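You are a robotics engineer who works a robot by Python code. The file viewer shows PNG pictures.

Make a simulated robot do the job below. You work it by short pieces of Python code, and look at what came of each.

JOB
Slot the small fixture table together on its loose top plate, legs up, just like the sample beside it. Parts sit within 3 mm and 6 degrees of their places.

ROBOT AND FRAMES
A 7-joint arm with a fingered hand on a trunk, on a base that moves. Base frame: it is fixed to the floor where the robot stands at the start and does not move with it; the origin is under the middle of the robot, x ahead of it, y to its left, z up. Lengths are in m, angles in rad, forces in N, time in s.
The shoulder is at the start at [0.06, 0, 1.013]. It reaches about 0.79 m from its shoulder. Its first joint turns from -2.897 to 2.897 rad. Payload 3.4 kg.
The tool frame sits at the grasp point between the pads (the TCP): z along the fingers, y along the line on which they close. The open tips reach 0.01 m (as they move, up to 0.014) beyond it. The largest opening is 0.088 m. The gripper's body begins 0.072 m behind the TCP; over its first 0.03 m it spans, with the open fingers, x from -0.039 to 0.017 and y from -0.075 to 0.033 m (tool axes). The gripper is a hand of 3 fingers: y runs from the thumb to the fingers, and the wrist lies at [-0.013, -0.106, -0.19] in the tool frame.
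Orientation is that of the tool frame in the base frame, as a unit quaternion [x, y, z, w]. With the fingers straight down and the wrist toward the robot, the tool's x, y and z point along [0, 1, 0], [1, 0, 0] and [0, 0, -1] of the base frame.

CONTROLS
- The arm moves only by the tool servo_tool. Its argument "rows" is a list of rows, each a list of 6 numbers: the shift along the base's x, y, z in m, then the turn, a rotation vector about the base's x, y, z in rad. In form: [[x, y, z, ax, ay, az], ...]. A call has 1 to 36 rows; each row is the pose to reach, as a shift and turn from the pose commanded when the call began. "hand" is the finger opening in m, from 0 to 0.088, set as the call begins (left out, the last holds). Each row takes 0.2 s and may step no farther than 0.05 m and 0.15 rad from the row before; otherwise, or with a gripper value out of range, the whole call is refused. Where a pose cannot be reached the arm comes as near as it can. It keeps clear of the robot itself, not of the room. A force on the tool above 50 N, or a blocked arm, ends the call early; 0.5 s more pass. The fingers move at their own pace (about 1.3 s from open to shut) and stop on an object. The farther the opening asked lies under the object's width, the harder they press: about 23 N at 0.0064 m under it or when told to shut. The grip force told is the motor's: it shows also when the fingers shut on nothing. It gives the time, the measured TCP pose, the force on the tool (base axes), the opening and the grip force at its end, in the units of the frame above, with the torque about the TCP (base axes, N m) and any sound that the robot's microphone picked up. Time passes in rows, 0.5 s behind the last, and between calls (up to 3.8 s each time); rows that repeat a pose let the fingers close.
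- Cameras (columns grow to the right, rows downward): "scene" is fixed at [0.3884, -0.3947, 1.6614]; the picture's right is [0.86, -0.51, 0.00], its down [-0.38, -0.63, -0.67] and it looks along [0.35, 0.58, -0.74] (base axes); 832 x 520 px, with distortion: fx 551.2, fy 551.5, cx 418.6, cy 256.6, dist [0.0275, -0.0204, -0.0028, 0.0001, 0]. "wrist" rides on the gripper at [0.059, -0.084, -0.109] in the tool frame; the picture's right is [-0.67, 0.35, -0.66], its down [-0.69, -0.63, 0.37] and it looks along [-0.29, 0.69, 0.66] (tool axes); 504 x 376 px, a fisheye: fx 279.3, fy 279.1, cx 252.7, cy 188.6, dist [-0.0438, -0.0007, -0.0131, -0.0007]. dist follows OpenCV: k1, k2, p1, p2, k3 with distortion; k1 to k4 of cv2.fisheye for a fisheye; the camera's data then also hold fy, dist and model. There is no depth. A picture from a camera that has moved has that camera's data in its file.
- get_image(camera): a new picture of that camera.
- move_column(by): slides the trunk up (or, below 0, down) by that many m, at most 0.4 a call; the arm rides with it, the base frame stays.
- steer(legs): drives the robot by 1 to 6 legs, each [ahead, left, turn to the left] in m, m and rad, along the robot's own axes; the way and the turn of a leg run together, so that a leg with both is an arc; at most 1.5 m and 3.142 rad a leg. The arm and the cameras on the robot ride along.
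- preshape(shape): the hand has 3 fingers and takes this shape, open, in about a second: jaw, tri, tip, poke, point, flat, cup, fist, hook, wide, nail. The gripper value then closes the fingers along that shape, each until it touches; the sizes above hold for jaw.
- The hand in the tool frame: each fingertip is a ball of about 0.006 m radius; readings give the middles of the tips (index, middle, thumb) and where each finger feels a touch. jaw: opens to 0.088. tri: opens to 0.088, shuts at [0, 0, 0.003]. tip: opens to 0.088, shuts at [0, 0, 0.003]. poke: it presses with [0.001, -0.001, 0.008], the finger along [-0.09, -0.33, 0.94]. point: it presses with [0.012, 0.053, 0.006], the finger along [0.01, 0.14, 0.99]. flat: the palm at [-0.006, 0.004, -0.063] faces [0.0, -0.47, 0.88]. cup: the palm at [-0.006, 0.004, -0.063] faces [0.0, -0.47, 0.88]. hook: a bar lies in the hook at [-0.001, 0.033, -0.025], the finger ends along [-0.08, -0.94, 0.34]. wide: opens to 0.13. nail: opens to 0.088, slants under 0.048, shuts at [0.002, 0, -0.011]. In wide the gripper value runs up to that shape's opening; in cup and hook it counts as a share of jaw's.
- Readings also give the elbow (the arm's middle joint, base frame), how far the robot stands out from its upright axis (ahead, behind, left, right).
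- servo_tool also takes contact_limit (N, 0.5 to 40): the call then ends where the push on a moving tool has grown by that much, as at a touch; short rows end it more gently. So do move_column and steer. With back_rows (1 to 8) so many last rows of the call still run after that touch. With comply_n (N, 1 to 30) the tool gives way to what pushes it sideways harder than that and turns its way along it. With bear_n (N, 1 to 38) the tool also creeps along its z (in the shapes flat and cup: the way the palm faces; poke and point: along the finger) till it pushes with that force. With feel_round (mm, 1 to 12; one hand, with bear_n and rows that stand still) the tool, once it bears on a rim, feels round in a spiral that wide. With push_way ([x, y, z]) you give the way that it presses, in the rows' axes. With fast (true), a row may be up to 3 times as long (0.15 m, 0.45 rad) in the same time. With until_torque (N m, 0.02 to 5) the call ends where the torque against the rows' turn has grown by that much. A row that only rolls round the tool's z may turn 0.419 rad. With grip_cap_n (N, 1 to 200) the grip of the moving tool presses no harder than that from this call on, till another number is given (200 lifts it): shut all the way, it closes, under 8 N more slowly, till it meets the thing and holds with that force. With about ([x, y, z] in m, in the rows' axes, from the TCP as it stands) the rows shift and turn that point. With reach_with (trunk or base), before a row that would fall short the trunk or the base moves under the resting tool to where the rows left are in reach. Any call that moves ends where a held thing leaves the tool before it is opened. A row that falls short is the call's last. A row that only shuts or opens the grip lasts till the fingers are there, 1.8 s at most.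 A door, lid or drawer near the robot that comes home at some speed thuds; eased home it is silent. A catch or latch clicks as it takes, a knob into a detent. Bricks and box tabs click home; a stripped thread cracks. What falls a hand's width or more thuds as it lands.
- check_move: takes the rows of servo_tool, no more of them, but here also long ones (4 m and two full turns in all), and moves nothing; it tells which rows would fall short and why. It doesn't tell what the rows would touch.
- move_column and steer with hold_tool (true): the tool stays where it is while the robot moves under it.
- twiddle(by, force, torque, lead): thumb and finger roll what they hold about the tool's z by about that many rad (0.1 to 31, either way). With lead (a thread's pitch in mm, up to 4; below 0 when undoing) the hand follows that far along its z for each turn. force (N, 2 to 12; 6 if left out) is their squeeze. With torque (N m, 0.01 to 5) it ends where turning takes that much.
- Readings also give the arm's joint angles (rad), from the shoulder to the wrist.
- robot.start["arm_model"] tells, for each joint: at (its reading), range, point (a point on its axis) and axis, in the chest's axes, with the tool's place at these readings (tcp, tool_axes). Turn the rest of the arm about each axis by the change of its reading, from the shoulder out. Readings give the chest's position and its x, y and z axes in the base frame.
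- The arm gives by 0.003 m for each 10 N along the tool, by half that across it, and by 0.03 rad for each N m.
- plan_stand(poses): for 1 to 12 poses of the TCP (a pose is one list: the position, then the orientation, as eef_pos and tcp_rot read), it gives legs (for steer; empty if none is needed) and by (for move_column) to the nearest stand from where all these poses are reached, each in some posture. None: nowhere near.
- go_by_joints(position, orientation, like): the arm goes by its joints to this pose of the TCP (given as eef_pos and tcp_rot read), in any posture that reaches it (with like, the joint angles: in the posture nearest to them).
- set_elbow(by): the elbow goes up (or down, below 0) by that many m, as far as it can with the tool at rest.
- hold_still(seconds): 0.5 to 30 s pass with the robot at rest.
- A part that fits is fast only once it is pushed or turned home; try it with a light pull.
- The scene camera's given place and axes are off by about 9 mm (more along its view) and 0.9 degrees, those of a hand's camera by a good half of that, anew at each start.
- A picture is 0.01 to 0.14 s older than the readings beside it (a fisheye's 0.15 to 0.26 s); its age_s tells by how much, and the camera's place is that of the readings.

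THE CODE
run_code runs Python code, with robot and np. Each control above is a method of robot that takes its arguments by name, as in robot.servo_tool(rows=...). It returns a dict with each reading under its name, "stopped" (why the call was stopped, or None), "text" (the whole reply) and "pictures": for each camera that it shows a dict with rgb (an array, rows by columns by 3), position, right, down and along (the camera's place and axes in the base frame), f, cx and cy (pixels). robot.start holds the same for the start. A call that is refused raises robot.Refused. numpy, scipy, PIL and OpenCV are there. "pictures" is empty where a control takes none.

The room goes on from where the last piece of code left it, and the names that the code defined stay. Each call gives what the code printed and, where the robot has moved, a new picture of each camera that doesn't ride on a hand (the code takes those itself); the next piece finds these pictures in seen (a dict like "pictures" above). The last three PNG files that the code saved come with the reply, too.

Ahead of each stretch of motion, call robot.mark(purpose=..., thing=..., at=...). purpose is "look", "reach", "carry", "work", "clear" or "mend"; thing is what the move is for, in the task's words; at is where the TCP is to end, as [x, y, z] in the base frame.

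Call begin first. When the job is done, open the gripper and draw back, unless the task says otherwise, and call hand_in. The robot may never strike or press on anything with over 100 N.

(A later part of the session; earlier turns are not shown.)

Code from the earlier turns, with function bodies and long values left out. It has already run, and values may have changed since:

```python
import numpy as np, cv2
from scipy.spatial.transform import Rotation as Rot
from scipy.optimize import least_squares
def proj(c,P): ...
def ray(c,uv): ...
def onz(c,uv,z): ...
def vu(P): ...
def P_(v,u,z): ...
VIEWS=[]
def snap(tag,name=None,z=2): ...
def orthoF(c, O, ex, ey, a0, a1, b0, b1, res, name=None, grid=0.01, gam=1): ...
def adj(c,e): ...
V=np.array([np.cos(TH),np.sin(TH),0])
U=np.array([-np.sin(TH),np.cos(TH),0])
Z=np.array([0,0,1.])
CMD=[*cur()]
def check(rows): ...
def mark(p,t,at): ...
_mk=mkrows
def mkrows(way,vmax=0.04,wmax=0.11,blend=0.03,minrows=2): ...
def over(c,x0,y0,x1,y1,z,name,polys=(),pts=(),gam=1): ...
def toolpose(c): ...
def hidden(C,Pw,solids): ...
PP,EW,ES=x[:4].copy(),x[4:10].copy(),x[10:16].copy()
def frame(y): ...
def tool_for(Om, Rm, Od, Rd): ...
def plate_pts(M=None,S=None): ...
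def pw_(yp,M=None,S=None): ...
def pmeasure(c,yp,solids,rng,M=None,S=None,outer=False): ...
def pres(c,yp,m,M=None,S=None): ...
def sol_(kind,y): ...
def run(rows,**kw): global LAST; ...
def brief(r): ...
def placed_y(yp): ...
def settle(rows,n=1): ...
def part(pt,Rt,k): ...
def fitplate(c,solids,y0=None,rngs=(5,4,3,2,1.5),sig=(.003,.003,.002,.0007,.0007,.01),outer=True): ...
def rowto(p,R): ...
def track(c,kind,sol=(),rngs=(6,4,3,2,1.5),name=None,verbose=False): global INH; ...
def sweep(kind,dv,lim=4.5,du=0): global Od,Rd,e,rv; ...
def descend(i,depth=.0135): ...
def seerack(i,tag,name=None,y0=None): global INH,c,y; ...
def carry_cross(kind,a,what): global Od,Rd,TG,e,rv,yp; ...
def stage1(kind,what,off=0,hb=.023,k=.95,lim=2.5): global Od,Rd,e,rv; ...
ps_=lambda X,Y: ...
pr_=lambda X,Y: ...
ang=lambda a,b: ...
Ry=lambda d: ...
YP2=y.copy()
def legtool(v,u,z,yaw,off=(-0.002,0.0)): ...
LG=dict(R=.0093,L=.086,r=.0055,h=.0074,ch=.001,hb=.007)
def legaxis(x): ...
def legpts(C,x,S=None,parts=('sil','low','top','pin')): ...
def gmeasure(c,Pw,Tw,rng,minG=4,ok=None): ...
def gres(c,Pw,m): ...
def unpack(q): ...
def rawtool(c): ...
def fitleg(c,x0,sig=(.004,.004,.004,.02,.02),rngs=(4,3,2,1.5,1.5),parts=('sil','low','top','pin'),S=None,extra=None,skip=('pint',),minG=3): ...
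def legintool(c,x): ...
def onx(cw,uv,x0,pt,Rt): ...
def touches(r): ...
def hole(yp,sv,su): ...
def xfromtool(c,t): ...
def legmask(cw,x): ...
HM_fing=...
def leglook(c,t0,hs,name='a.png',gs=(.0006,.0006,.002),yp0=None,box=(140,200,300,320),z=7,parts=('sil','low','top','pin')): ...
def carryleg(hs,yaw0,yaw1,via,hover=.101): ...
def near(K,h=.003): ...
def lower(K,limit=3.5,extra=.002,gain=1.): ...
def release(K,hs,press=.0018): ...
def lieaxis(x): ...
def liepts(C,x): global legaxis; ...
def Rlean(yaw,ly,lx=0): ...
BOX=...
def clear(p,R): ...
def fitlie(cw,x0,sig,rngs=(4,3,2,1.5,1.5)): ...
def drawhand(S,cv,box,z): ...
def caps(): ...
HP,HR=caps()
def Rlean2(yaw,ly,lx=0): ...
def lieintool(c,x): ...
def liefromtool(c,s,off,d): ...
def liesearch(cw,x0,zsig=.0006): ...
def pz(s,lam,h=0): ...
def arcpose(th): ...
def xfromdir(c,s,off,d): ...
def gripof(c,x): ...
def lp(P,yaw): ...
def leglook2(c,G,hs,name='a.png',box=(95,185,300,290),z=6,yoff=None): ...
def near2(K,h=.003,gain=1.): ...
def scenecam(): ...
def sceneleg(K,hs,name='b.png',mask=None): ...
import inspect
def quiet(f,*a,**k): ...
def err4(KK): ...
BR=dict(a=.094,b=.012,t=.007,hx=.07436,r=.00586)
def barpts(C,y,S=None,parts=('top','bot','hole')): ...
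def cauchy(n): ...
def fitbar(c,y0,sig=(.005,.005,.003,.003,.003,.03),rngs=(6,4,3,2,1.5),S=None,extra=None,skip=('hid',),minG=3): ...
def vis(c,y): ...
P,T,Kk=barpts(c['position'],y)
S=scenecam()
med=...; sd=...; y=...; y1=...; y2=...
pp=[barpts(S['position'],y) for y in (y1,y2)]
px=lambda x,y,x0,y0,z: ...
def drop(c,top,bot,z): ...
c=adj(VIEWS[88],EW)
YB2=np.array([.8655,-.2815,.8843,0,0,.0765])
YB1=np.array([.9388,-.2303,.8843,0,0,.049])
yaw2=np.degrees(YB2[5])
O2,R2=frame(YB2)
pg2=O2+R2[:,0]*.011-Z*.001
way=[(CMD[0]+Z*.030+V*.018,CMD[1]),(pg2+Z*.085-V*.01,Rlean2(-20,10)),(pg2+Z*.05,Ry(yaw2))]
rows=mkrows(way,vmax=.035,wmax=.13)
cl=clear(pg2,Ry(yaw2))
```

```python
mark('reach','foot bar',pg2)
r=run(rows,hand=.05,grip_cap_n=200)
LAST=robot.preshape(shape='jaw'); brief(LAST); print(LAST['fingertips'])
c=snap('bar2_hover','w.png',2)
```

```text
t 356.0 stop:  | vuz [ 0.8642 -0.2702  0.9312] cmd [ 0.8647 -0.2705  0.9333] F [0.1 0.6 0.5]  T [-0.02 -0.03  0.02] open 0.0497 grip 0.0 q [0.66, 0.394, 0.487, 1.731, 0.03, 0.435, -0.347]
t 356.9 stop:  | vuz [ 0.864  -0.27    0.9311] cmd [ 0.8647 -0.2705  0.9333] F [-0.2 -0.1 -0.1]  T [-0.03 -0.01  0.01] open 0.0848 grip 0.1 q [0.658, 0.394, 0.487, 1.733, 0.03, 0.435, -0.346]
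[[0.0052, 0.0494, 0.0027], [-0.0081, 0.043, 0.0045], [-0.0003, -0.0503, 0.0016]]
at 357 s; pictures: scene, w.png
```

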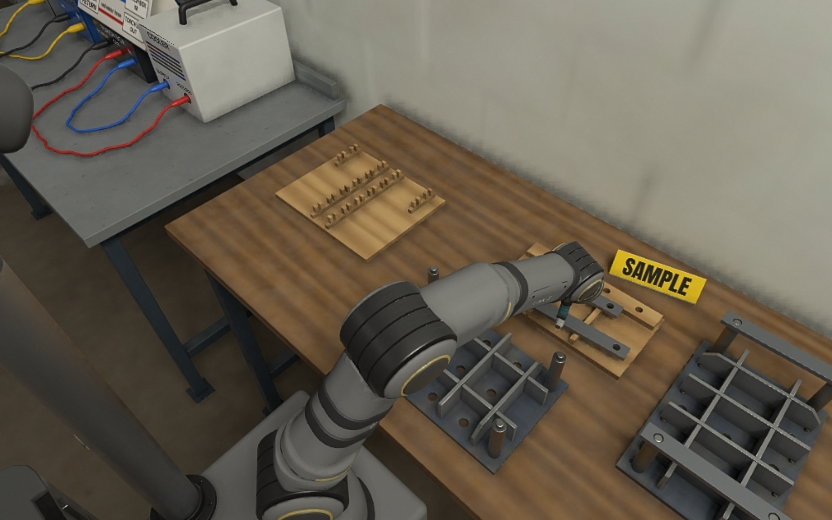

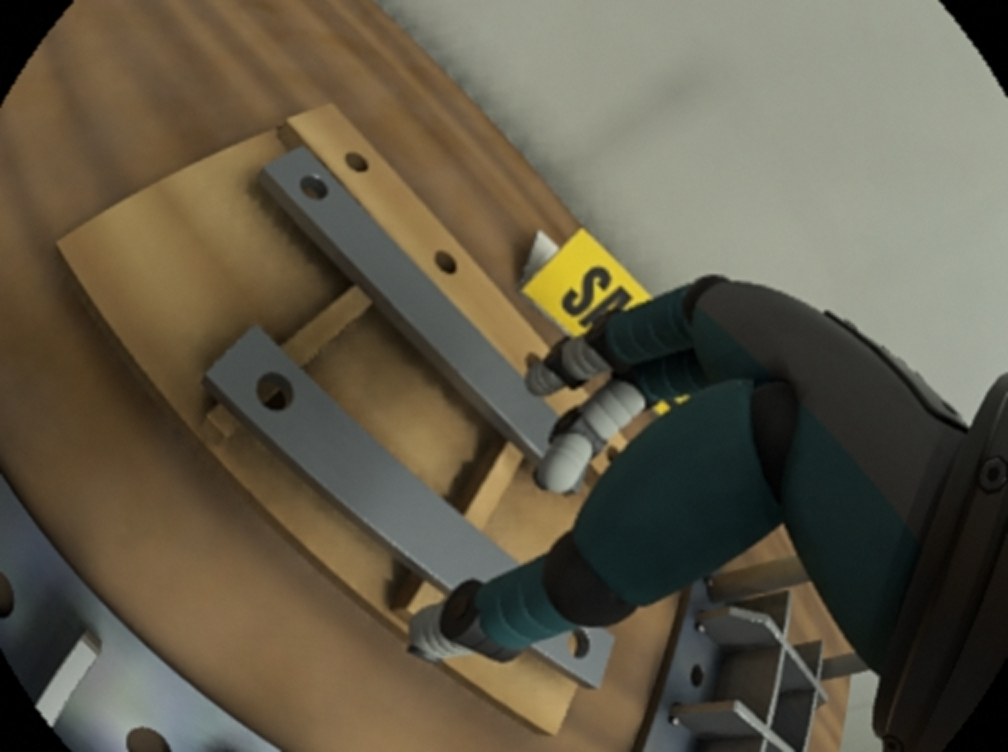

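```python
cH=dict(adj(c,EW)); cH['mask']=[[(258,180),(300,155),(345,135),(504,150),(504,376),(430,376),(380,270),(322,305),(285,320),(258,334),(205,334),(200,308),(228,288),(268,272),(288,250),(264,248)]]
y2,sd,m,med=fitbar(cH,YB2); print(np.round(y2,4),np.round(sd,4),med)
y1,sd,m,med=fitbar(cH,YB1); print(np.round(y1,4),np.round(sd,4),med)
pp=[barpts(cH['position'],y) for y in (y1,y2)]
_=over(cH,90,40,330,370,4,'a.png',pts=[P[Kk!='hid'] for P,T,Kk in pp],gam=.6)
O,R=frame(y2)
orthoF(cH,O-Z*BR['t'],-R[:,0],-R[:,1],-.1,.1,-.04,.11,.00017,'b.png',gam=.6)
```

```text
[ 0.8661 -0.2821  0.8842  0.0014 -0.0031  0.0728] [0.0001 0.0001 0.0002 0.0021 0.0027 0.0013] 0.11597425046633063
[ 0.9371 -0.2304  0.8843  0.0001 -0.0013  0.0476] [0.0006 0.0003 0.0006 0.0028 0.0027 0.003 ] 0.11793156779876118
at 357 s; pictures: a.png, b.png
```

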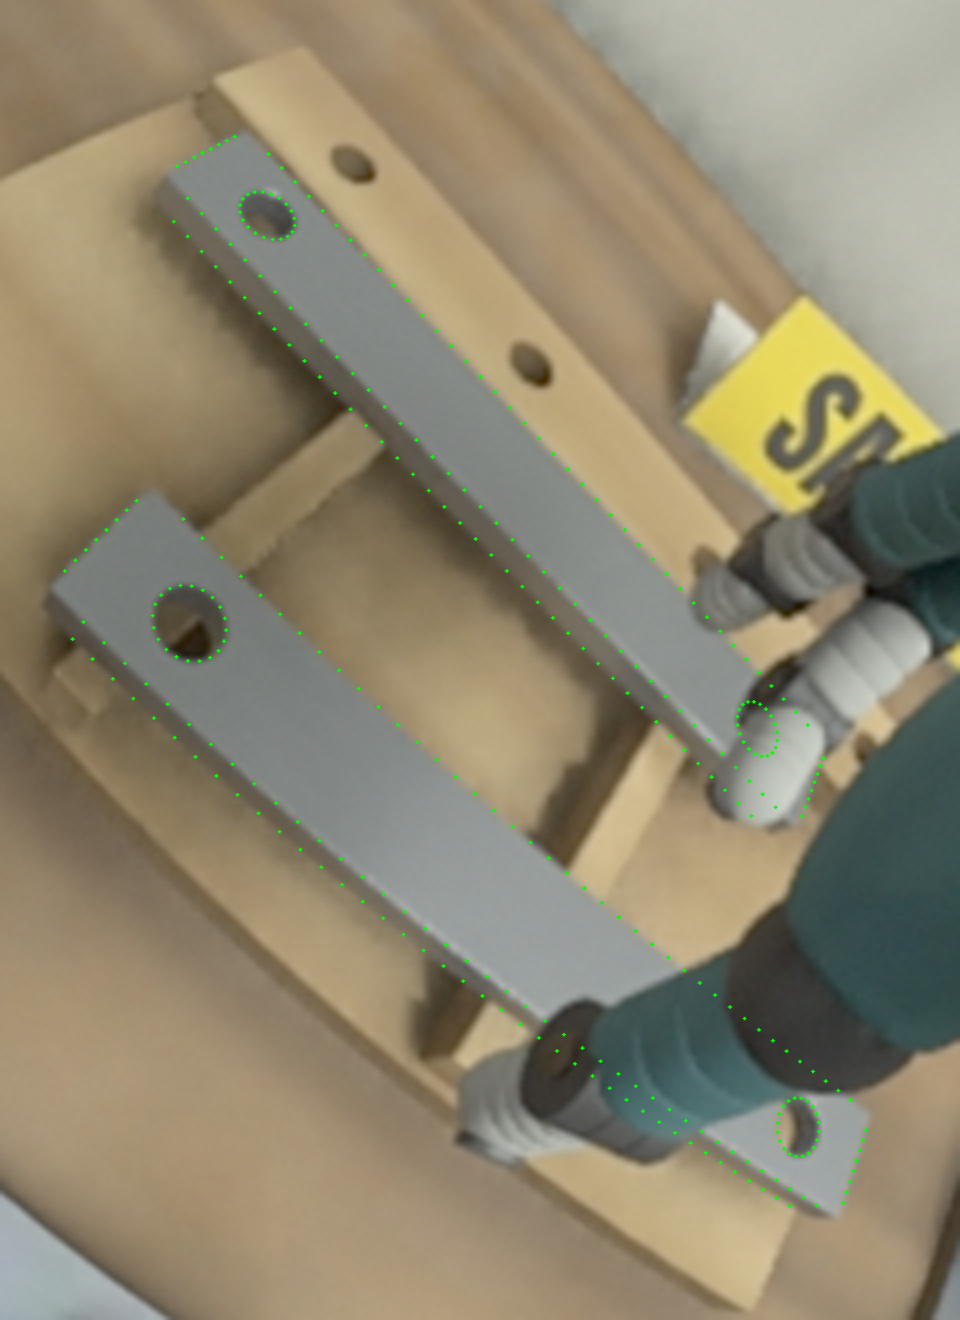

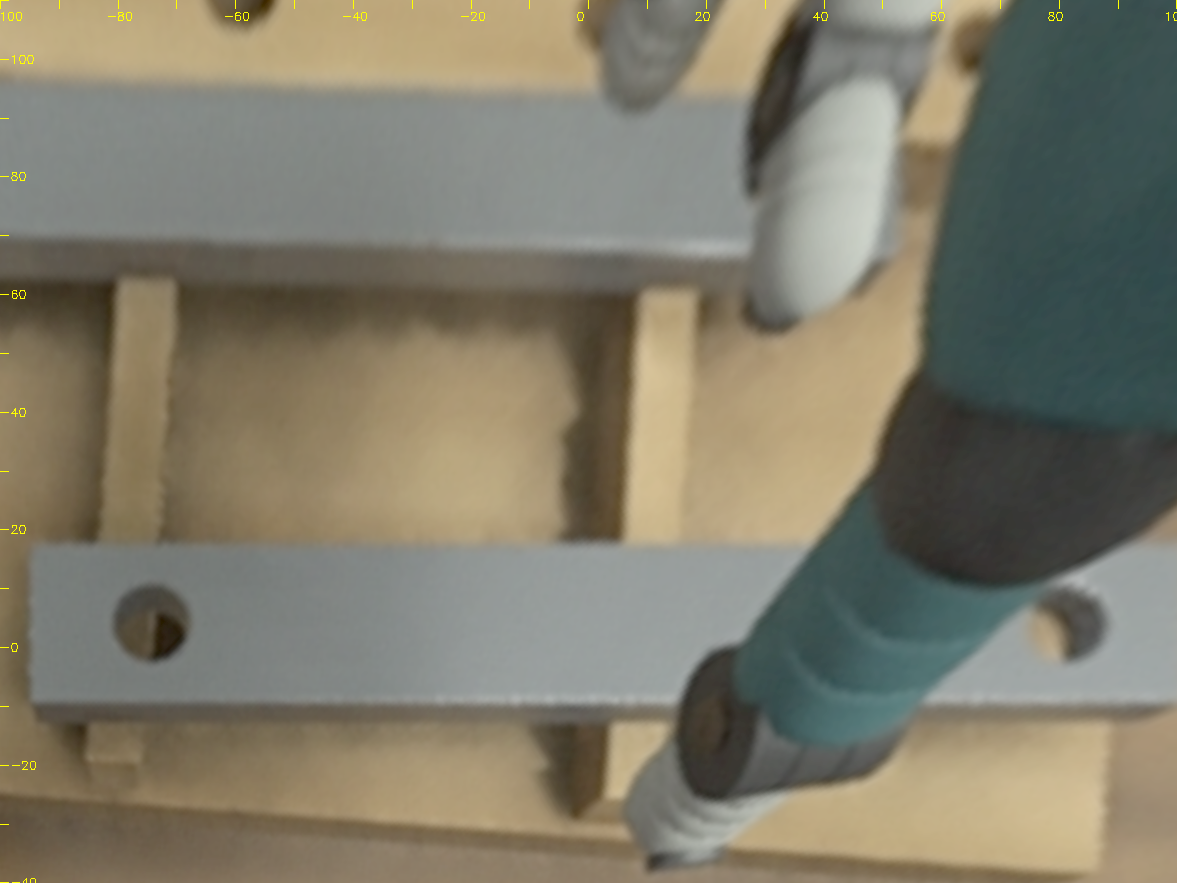

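```python
YB2=y2.copy(); YB2[3:5]=0; O2,R2=frame(YB2); yaw2=np.degrees(YB2[5])
pg2=O2+R2[:,0]*.0108-Z*.001; pt,Rt=toolpose(c); print(vu(pt),vu(pg2),vu(CMD[0]))
tgt=CMD[0]+(pg2-pt)*[.6,.6,1]+(pg2-CMD[0])*[.4,.4,0]-Z*.000
rows=settle(mkrows([(tgt+Z*.03,Ry(yaw2)),(tgt,Ry(yaw2))],vmax=.014,blend=.01),2); print(len(rows))
r=run(rows,hand=.044,contact_limit=5); print(r['fingertips'])
c=snap('bar2_at','w.png',2)
```

```text
[ 0.8643 -0.27    0.9307] [ 0.8653 -0.2713  0.8832] [ 0.8647 -0.2705  0.9333]
8
t 359.4 stop:  | vuz [ 0.8655 -0.2719  0.8826] cmd [ 0.8655 -0.2717  0.8858] F [ 0.5  0.2 -0.4] mean T [-0.01 -0.01  0.01] open 0.043 grip 0.1 q [0.639, 0.487, 0.461, 1.775, 0.005, 0.305, -0.36]
[[0.0041, 0.028, 0.0027], [-0.0094, 0.0276, 0.0028], [0.0001, -0.0283, 0.0017]]
at 359 s; pictures: scene, w.png
```

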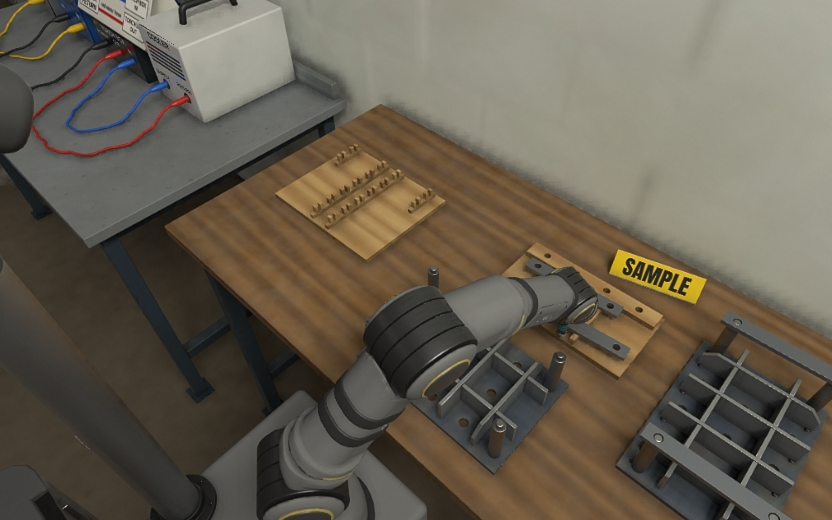

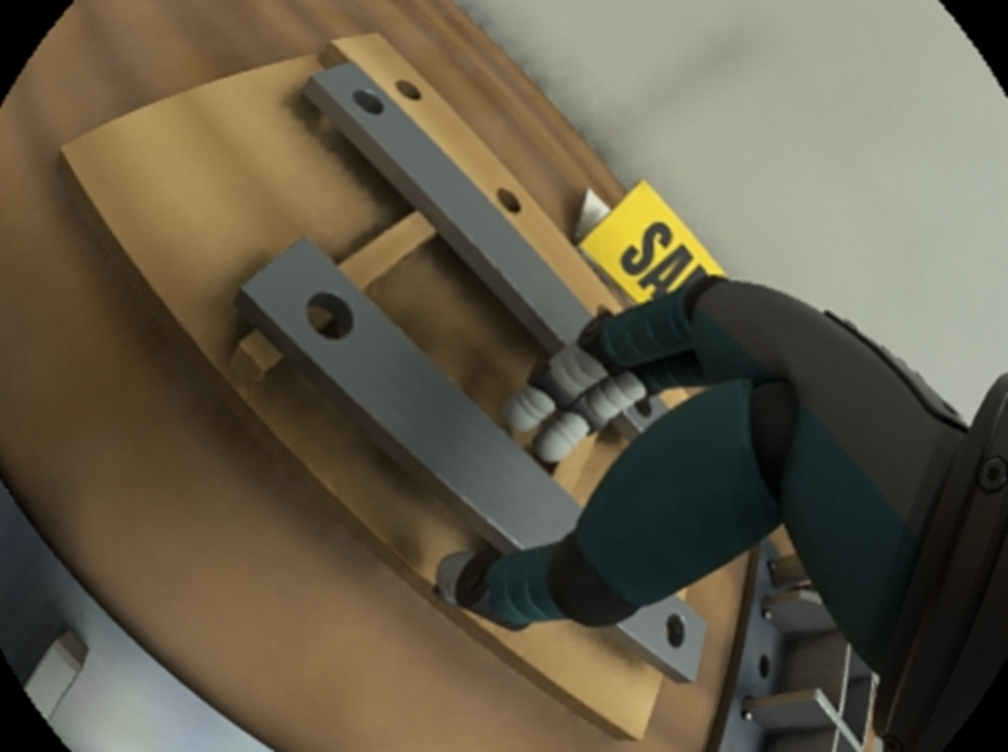

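```python
HM_bar=[[(247,200),(275,172),(300,152),(345,133),(504,150),(504,376),(430,376),(385,270),(345,298),(316,316),(280,315),(255,318),(214,300),(216,277),(232,271),(256,272),(283,260),(288,240),(266,234)]]
def barintool(c,y):
    pt,Rt=toolpose(c); O,R=frame(y); return Rt.T@(O-pt),Rt.T@R
def showtool(c,y):
    o,R=barintool(c,y); rv=Rot.from_matrix(R@np.diag([1,-1,-1.])).as_rotvec(); print('bar top centre in tool mm',np.round(o*1000,2),'rot',np.round(rv,4)); return o,R
cw=dict(adj(c,EW),mask=HM_bar); y,sd,m,med=fitbar(cw,YB2); print(np.round(y,4),np.round(sd,4),med); showtool(c,y)
P,T,Kk=barpts(cw['position'],y); _=over(cw,100,100,370,360,4,'a.png',pts=[P[m['idx']]],gam=.6)
```

```text
[ 0.8652 -0.2829  0.8837  0.0011 -0.0006  0.072 ] [0.0001 0.0001 0.0002 0.0019 0.0026 0.0016] 0.18633222609994726
bar top centre in tool mm [-9.65 -0.24 -0.84] rot [0.0032 0.002  0.0037]
at 359 s; pictures: a.png
```

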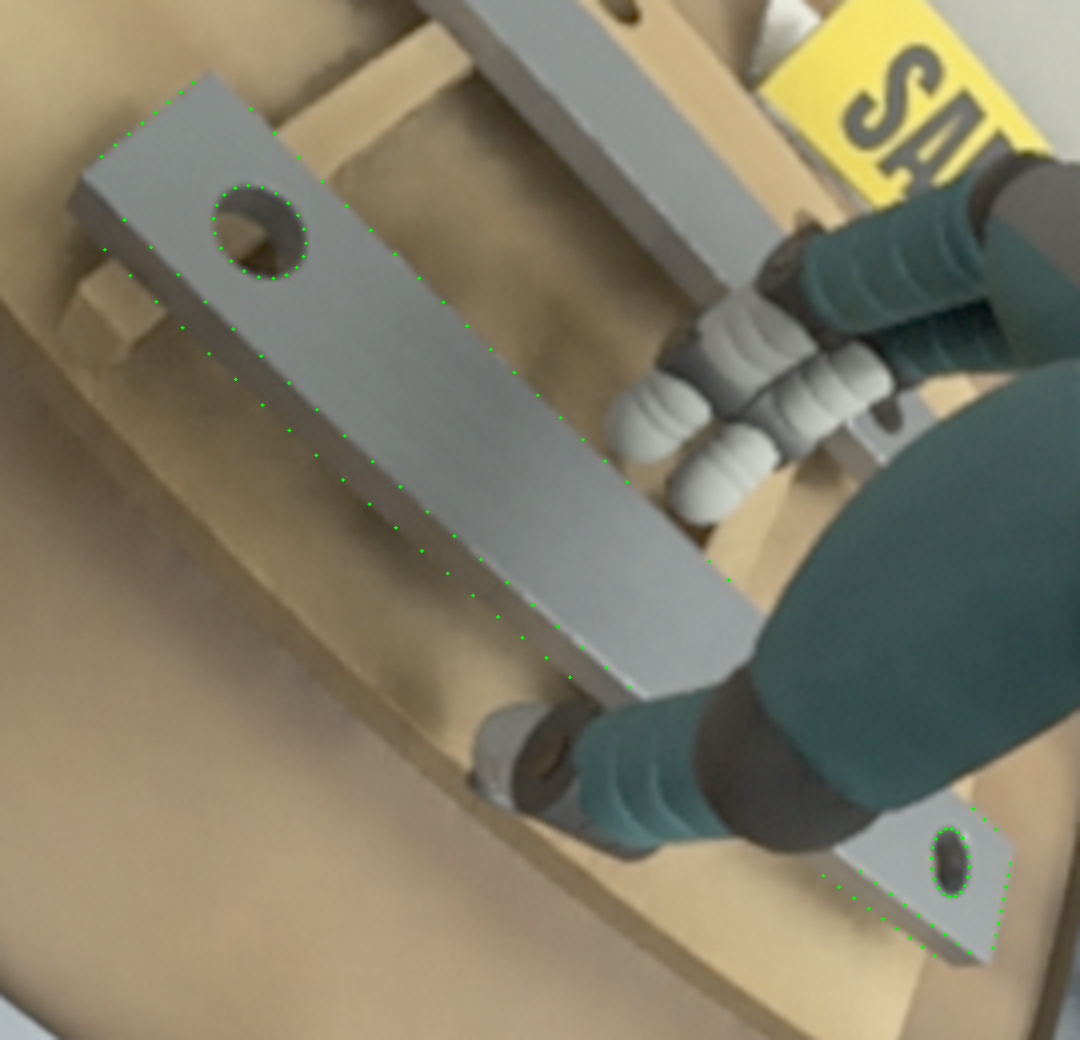

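```python
d=R2[:,0]*.0008-Z*.0003
r=run([[*d,0,0,0]],hand=0.0); print(r['fingertips'])
if r['grasp_force']>15:
    mark('carry','foot bar',P_(.686,-.053,.955))
    r=run([[0,0,z,0,0,0] for z in(.001,.003,.006,.010,.016,.024,.024)]); print(r['fingertips'])
c=snap('bar2_lift','w.png',2)
cw=dict(adj(c,EW),mask=HM_bar); y0=YB2.copy(); y0[2]+=c['p'][2]-.8826; y,sd,m,med=fitbar(cw,y0,sig=(.005,.005,.005,.1,.1,.1),rngs=(10,8,6,4,3,2,1.5)); print(np.round(y,4),np.round(sd,4),med); showtool(c,y)
P,T,Kk=barpts(cw['position'],y); _=over(cw,100,100,370,360,4,'a.png',pts=[P[m['idx']]],gam=.6)
```

```text
t 361.3 stop:  | vuz [ 0.8655 -0.2726  0.8833] cmd [ 0.8655 -0.2709  0.8855] F [ 0.4 -0.3  1.2]  T [ 0.02 -0.05  0.01] open 0.0192 grip 23.2 q [0.637, 0.485, 0.461, 1.778, 0.005, 0.304, -0.356]
  * touch: [[0.0033, 0.0128, 0.0033], [-0.0095, 0.0116, 0.0029], [-0.0003, -0.0127, 0.0024]]
[[0.0026, 0.0157, 0.003], [-0.0099, 0.016, 0.0028], [-0.0007, -0.0172, 0.0024]]
t 363.1 stop:  | vuz [ 0.8648 -0.2696  0.9059] cmd [ 0.8655 -0.2709  0.9095] F [ 0.1 -0.  -2.9]  T [0.01 0.04 0.02] open 0.0186 grip 23.1 q [0.646, 0.436, 0.473, 1.759, 0.021, 0.368, -0.353]
  * touch: [[0.0053, 0.0122, 0.0025], [-0.0087, 0.0135, 0.0033], [-0.0001, -0.0133, 0.0013]]
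[[0.0054, 0.0149, 0.0024], [-0.0079, 0.0164, 0.0035], [-0.0007, -0.0172, 0.0024]]
[ 0.8651 -0.2815  0.9105  0.0598 -0.0028  0.1002] [0.0002 0.0001 0.0002 0.0021 0.0098 0.0022] 0.3088858281537081
bar top centre in tool mm [-11.28  -1.77  -4.27] rot [-0.0025  0.057  -0.0235]
at 363 s; pictures: scene, w.png, a.png
```

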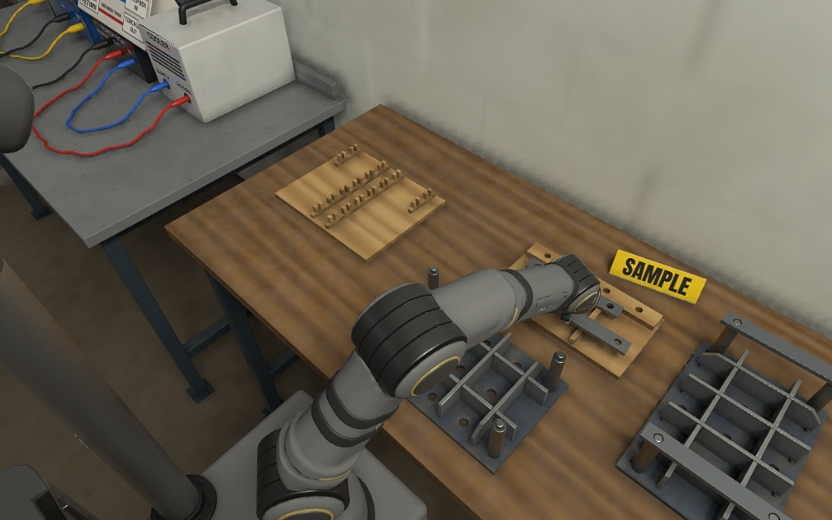

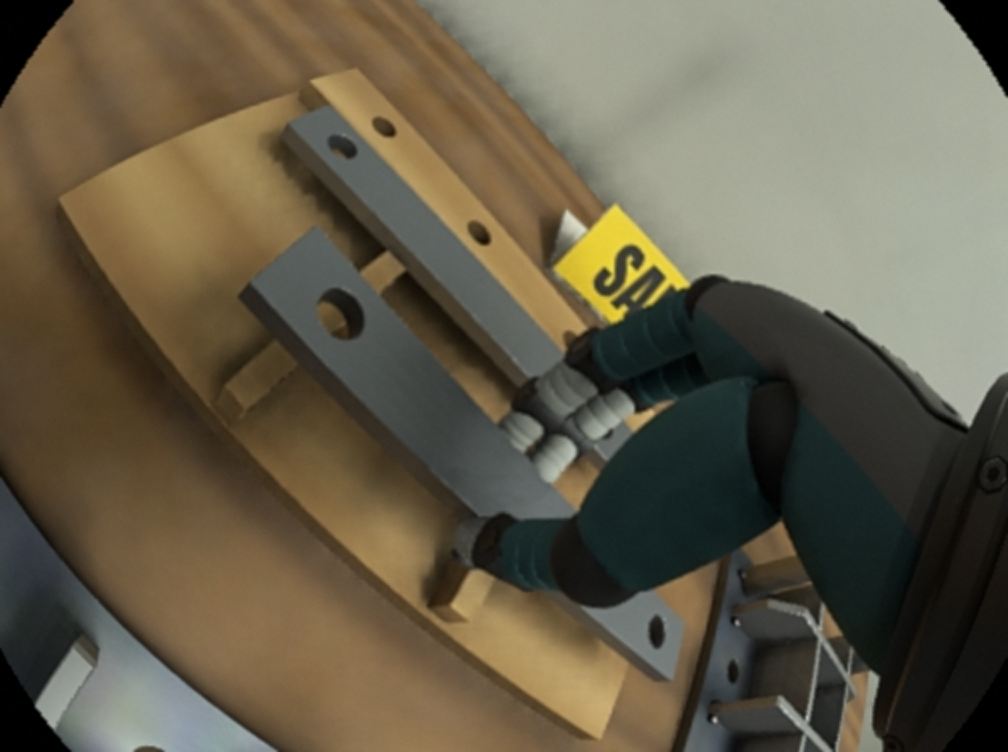

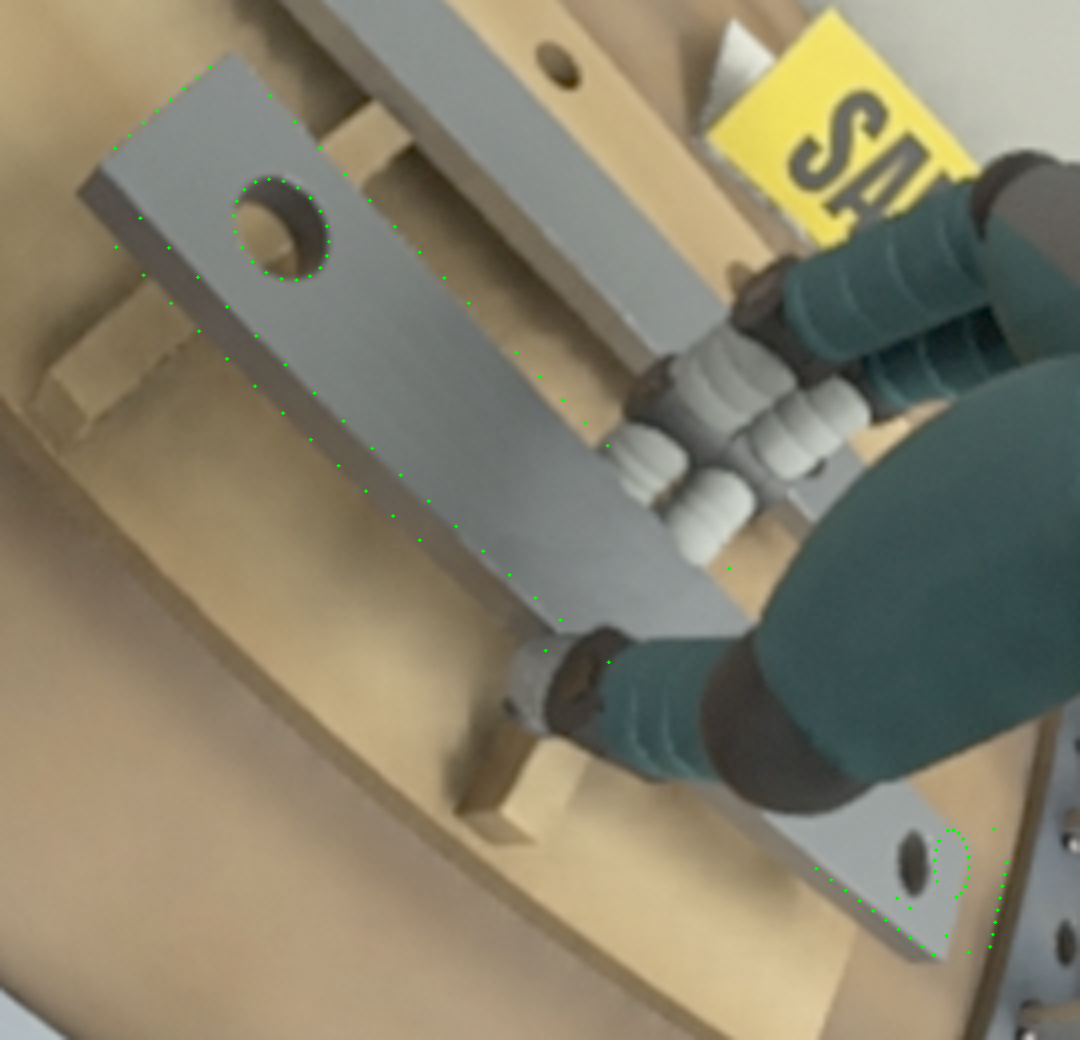

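```python
def yfromtool(c,o,R):
    pt,Rt=toolpose(c); O=pt+Rt@o; rv=Rot.from_matrix(Rt@R@np.c_[U,-V,Z].T).as_rotvec(); return np.r_[vu(O),rv@V,rv@U,rv[2]]
def heldbar(c,o,R,pitches=(-.05,0,.05,.1,.15),yaws=(-.04,0,.04),mask=None):
    cw=dict(adj(c,EW),mask=mask or HM_bar); best=None; piv=np.array([0,0,.003])
    for pi in pitches:
        for yw in yaws:
            D=Rot.from_rotvec([0,pi,yw]).as_matrix(); y0=yfromtool(c,piv+D@(o-piv),D@R)
            y,sd,m,med=fitbar(cw,y0,sig=(.004,.004,.004,.1,.1,.1),rngs=(6,4,3,2,1.5))
            P,T,Kk=barpts(cw['position'],y); sc=(m['w']*np.exp(-(gres(cw,P,m)/m['w']/.5)**2)).sum()
            if best is None or sc>best[0]: best=(sc,y,sd,m,med)
    sc,y,sd,m,med=best; print('bar',np.round(y,4),'sd',np.round(sd,4),'score %.0f med %.2f'%(sc,med)); o,R=showtool(c,y); return cw,y,m,o,R
cw,y,m,ob,Rb=heldbar(c,np.array([-.0105,0,-.0008]),np.diag([1,-1,-1.]))
P,T,Kk=barpts(cw['position'],y); _=over(cw,100,100,370,360,4,'a.png',pts=[P[m['idx']]],gam=.6)
```

```text
bar [ 0.8658 -0.2812  0.9063  0.1099  0.0045  0.1017] sd [0.0001 0.0001 0.0002 0.002  0.0054 0.0018] score 94 med 0.15
bar top centre in tool mm [-10.97  -1.1   -0.04] rot [ 0.0029  0.1073 -0.0251]
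at 363 s; pictures: a.png
```

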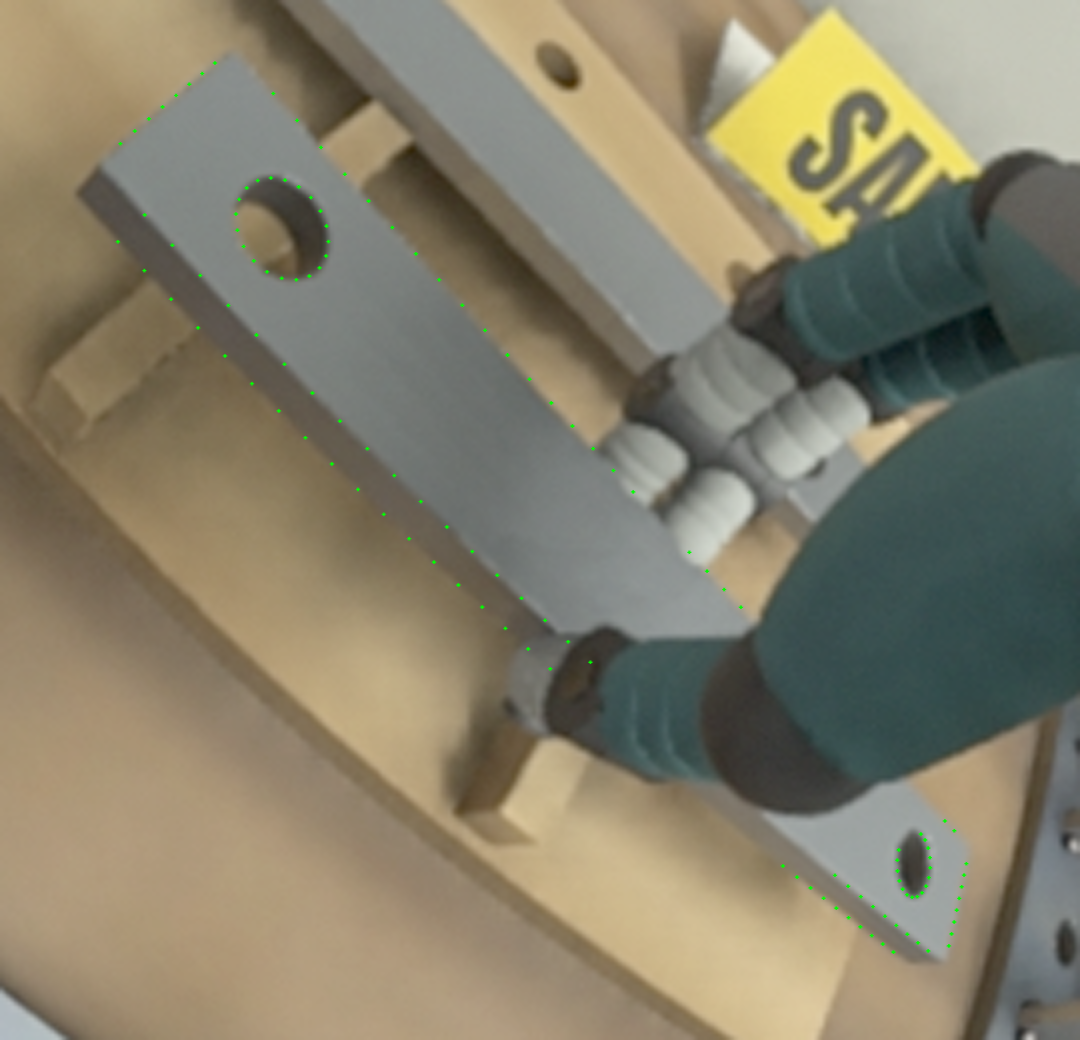

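```python
def bartarget(yp,su,h):
    # bar frame over the pair su, its underside h above the shoulders; +x end is the far one
    Op,Rp=frame(yp); n=Rp[:,2]; A=hole(yp,1,su); B=hole(yp,-1,su); ex=(A-B)/np.linalg.norm(A-B)
    return (A+B)/2+n*(LG['L']+BR['t']+h),np.c_[ex,np.cross(n,ex),n]
Ob,Rbw=frame(y); print(np.round(Rbw,3))
Od,Rd=bartarget(YP2,-1,.0075+.011)
pT,RT=tool_for(Ob,Rbw,Od,Rd); print(vu(pT))
w=Rot.from_matrix(RT@CMD[1].T).as_rotvec(); Rf=lambda f:Rot.from_rotvec(w*f).as_matrix()@CMD[1]
p1=CMD[0].copy(); p1[2]=.997
p2=pT.copy(); p2[2]=.995
way=[(p1,Rf(.10)),(p2+V*.02,Rf(.93)),(pT,RT)]
rows=settle(mkrows(way,vmax=.028,wmax=.12,blend=.035),2); print(len(rows))
for r_ in rows:
    p=CMD[0]+r_[:3]; D=Rot.from_rotvec(r_[3:]).as_matrix(); O=p+D@(Ob-CMD[0]); R=D@Rbw
    pts=np.array([vu(O+R@[a,b,-BR['t']]) for a in np.linspace(-.094,.094,25) for b in(-.013,0,.013)])
    cl={k:np.linalg.norm(np.maximum(np.maximum(np.array(lo)-pts,pts-np.array(hi)),0),axis=1).min() for k,(lo,hi) in BOX.items() if k!='bar2'}; k=min(cl,key=cl.get); print(np.round(vu(p),3),k,round(cl[k],4))
check(rows)
```

```text
[[-0.357 -0.933  0.038]
 [ 0.928 -0.359 -0.103]
 [ 0.11  -0.001  0.994]]
[ 0.6858 -0.3114  0.976 ]
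20
[ 0.865 -0.271  0.918] board 0.0366
[ 0.865 -0.271  0.936] bar1 0.0514
[ 0.865 -0.271  0.963] bar1 0.074
[ 0.859 -0.272  0.985] legFR 0.0817
[ 0.848 -0.275  0.994] legFR 0.0669
[ 0.836 -0.278  0.996] legFR 0.0514
[ 0.823 -0.282  0.996] legFR 0.0373
[ 0.81  -0.285  0.996] legFR 0.0289
[ 0.797 -0.288  0.996] legFR 0.0278
[ 0.784 -0.292  0.996] legFR 0.0284
[ 0.771 -0.295  0.996] legFR 0.0287
[ 0.758 -0.298  0.996] legFR 0.0291
[ 0.745 -0.302  0.995] legFR 0.0296
[ 0.731 -0.305  0.995] legFR 0.0297
[ 0.718 -0.308  0.994] legNR 0.0273
[ 0.704 -0.311  0.99 ] legNR 0.0242
[ 0.692 -0.311  0.982] legNR 0.0165
[ 0.686 -0.311  0.976] legNR 0.0106
[ 0.686 -0.311  0.976] legNR 0.0106
[ 0.686 -0.311  0.976] legNR 0.0106
check: every row is in reach | fingertips at the last pose, as now bent (base frame): [[0.752, -0.133, 0.97], [0.739, -0.137, 0.972], [0.739, -0.104, 0.972]]
at 363 s; pictures: scene
```

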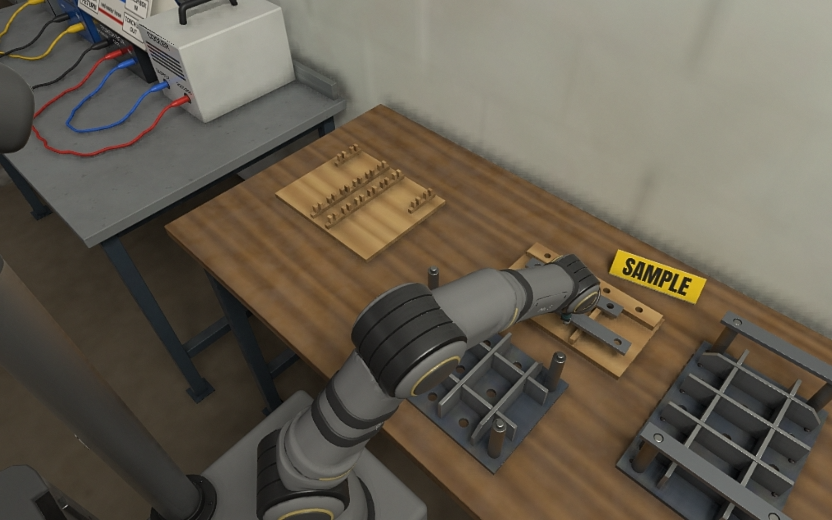

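```python
mark('carry','foot bar',P_(.686,-.311,.955))
pT2=pT+Z*.006
way=[(p1,Rf(.10)),(p2+V*.02,Rf(.93)),(pT2,RT)]
rows=settle(mkrows(way,vmax=.025,wmax=.12,blend=.035),2)
r=run(rows); print(r['fingertips'],r['elbow'])
c=snap('bar2_over','w.png',2)
cw,y,m,ob,Rb=heldbar(c,ob,Rb,pitches=(-.05,0,.05,.1))
```

```text
t 367.2 stop:  | vuz [ 0.6853 -0.31    0.9804] cmd [ 0.6858 -0.3114  0.982 ] F [-0.4  0.2 -3.1] mean T [-0.02 -0.03 -0.03] open 0.0183 grip 23.3 q [0.171, 0.023, 0.131, 1.99, -0.677, 1.312, 1.78]
  * touch: [[0.0049, 0.0119, 0.0027], [-0.0104, 0.0112, 0.0029], [0.0, -0.014, 0.0022]]
[[0.0051, 0.0146, 0.0028], [-0.0095, 0.0159, 0.0031], [0.001, -0.0164, 0.002]] [0.4374, -0.0845, 1.273]
bar [ 0.6732 -0.3087  0.9809  0.062  -0.0476 -1.6159] sd [0.0001 0.0001 0.0002 0.0042 0.0028 0.0016] score 105 med 0.12
bar top centre in tool mm [-11.15  -1.3    1.41] rot [0.0156 0.1774 0.0159]
at 367 s; pictures: scene, w.png
```

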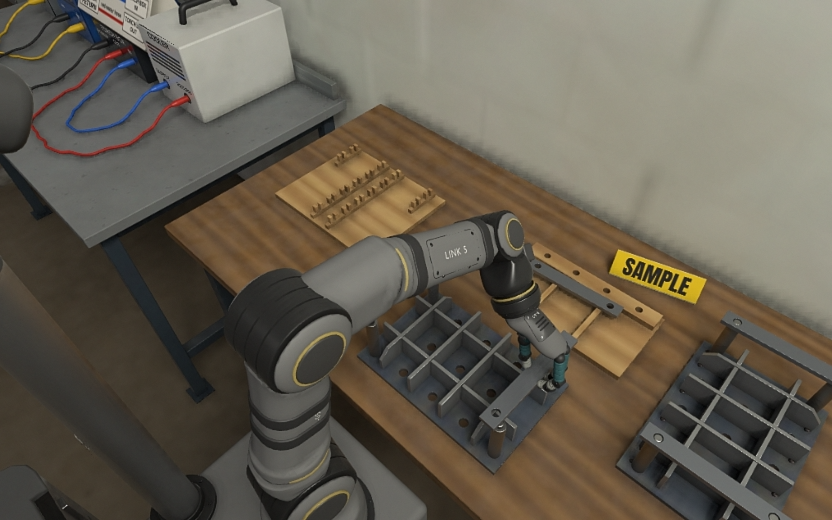

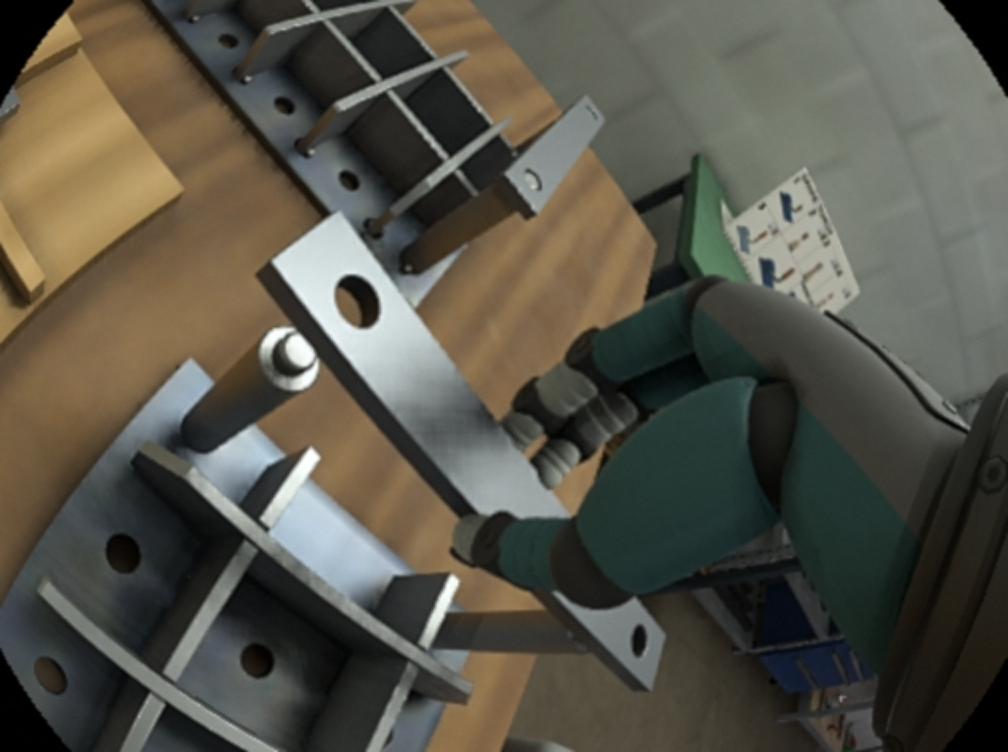

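```python
def barmask(c,y,pad=.0012):
    O,R=frame(y); a,b,t=BR['a']+pad,BR['b']+pad,BR['t']; out=[]
    xs=np.linspace(-a,a,9)
    for x0,x1 in zip(xs[:-1],xs[1:]):
        P=np.array([O+R@[x,sy*b,z] for x in(x0,x1) for sy in(1,-1) for z in(pad,-t-pad)]); out.append(cv2.convexHull(proj(c,P).astype(np.float32))[:,0].tolist())
    return out
def legx(yp,hs,q=(0,0,0,0)):
    n=frame(yp)[1][:,2]; return np.r_[vu(hole(yp,*hs))+[q[0],q[1],0],n@V+q[2],n@U+q[3]]
def barlook(c,ob,Rb,su,name='a.png',pitches=(0,.04),yaws=(-.02,.02),box=(60,90,380,376),z=4):
    cw,y,m,ob,Rb=heldbar(c,ob,Rb,pitches=pitches,yaws=yaws); bm=barmask(cw,y); C=cw['position']
    HS=[(1,su),(-1,su)]; sol=[sol_(k,yy) for k,yy in placed_y(YP2)]
    cp=dict(cw,mask=HM_bar+bm+[legmask(cw,legx(YP2,h)) for h in HS])
    yp,sdp,mp,medp=fitplate(cp,sol,YP2,rngs=(6,5,4,3,2,1.5),sig=(.004,.004,.002,.0007,.0007,.01))
    cl=dict(cw,mask=HM_bar+bm); yp0=yp.copy(); X=np.r_[yp,np.zeros(8)]; wt=np.where(plate_pts()[2][mp['idx']]=='out',.3,1.)
    for rng in(3,2,1.5):
        ms=[]
        for i,h in enumerate(HS):
            P,T,Kk=legpts(C,legx(X[:6],h,X[6+4*i:10+4*i])); ms.append(gmeasure(cl,P,T,rng,3,ok=~np.isin(Kk,('pint',))&~occl(C,P,sol)))
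        n=len(mp['idx'])+sum(len(q['idx']) for q in ms)
        f=lambda X:np.r_[pres(cp,X[:6],mp)*wt/.4,np.concatenate([gres(cl,legpts(C,legx(X[:6],h,X[6+4*i:10+4*i]))[0],ms[i])/.3 for i,h in enumerate(HS)]),(X[:6]-[*YP2[:3],0,-.001,YP2[5]])/[.004,.004,.002,.004,.004,.01],X[6:]/([.0002,.0002,.002,.002]*2)]
        s=least_squares(f,X,x_scale=.001,loss=cauchy(n)); X=s.x
    yp=X[:6]; pins=[]; O,R=frame(y); holes=[O+R@[sx*BR['hx'],0,-BR['t']] for sx in(1,-1)]
    for i,h in enumerate(HS):
        Ol,al=legaxis(legx(yp,h,X[6+4*i:10+4*i])); pins.append(Ol+al*(LG['L']+LG['h']))
    print('plate',np.round(yp0,4),'->',np.round(yp,4),'n',len(mp['idx']),[len(q['idx']) for q in ms],'med',np.round(np.median(np.abs(s.fun[:n]))*.3,2),'legs',np.round(X[6:]*1000,1))
    print('hole - pin mm: far',np.round(vu(holes[0]-pins[0])*1000,2),'near',np.round(vu(holes[1]-pins[1])*1000,2),'roll',round(R[2,1],4),'pitch',round(R[2,0],4))
    if name: over(cw,*box,z,name,pts=[barpts(C,y)[0][m['idx']],pw_(yp)[0][mp['idx']]]+[legpts(C,legx(yp,h,X[6+4*i:10+4*i]))[0][ms[i]['idx']] for i,h in enumerate(HS)],gam=.6)
    return dict(y=y,ob=ob,Rb=Rb,yp=yp,pins=pins,holes=holes,c=c)
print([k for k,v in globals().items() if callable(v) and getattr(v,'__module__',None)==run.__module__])
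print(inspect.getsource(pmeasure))
```

```text
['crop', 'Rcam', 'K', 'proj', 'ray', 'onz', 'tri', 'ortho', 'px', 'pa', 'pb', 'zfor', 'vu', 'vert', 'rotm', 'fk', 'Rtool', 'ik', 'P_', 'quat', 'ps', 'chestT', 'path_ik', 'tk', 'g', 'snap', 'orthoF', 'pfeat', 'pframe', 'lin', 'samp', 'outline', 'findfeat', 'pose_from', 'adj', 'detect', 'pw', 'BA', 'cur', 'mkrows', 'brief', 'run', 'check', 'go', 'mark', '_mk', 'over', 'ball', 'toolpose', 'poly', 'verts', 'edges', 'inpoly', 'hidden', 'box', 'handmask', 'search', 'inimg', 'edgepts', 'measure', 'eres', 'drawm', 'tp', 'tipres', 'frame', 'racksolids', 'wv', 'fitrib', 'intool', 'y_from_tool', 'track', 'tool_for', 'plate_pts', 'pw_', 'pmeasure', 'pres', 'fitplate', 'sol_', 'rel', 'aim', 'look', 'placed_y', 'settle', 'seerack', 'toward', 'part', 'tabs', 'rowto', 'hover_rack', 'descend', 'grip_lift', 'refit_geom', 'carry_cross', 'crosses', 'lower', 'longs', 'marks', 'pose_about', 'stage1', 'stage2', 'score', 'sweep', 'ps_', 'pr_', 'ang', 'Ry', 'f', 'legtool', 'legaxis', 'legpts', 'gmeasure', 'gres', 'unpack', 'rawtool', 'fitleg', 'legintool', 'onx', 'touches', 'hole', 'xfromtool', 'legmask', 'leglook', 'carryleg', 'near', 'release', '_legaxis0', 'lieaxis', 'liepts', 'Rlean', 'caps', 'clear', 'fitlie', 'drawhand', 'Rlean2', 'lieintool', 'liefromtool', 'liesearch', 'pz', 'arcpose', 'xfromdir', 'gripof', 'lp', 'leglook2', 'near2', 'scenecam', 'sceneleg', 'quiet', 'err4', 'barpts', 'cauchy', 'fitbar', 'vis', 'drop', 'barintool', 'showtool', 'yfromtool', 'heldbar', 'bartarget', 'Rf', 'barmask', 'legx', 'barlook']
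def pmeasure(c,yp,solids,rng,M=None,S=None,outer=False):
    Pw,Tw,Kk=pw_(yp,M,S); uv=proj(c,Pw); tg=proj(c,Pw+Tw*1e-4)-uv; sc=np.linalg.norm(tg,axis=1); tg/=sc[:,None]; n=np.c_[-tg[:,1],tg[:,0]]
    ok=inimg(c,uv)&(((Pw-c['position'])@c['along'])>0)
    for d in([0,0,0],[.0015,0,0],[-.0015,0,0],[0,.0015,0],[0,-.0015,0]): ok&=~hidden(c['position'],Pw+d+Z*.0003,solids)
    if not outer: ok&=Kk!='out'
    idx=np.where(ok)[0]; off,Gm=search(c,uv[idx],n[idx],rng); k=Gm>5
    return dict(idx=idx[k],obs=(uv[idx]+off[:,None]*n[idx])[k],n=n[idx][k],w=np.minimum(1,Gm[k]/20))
at 367 s; pictures: none, as the robot has not moved
```

```python
def occl(C,P,sol): return hidden(C,P,sol)
B1=barlook(c,ob,Rb,-1)
```

```text
bar [ 0.6732 -0.3087  0.9809  0.0622 -0.0475 -1.6159] sd [0.0001 0.0001 0.0002 0.0042 0.0028 0.0016] score 104 med 0.12
bar top centre in tool mm [-11.15  -1.31   1.41] rot [0.0158 0.1775 0.0159]
plate [ 0.6734 -0.1842  0.8578 -0.     -0.0009 -0.0117] -> [ 0.6734 -0.1843  0.8578  0.003   0.0026 -0.0121] n 123 [108, 40] med 0.11 legs [-0.1 -0.2 -0.3 -1.6 -0.  -0.1 -0.9  0.7]
hole - pin mm: far [ 1.6   2.46 24.99] near [ 2.08  7.2  14.33] roll 0.0109 pitch 0.0691
at 367 s; pictures: a.png
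```

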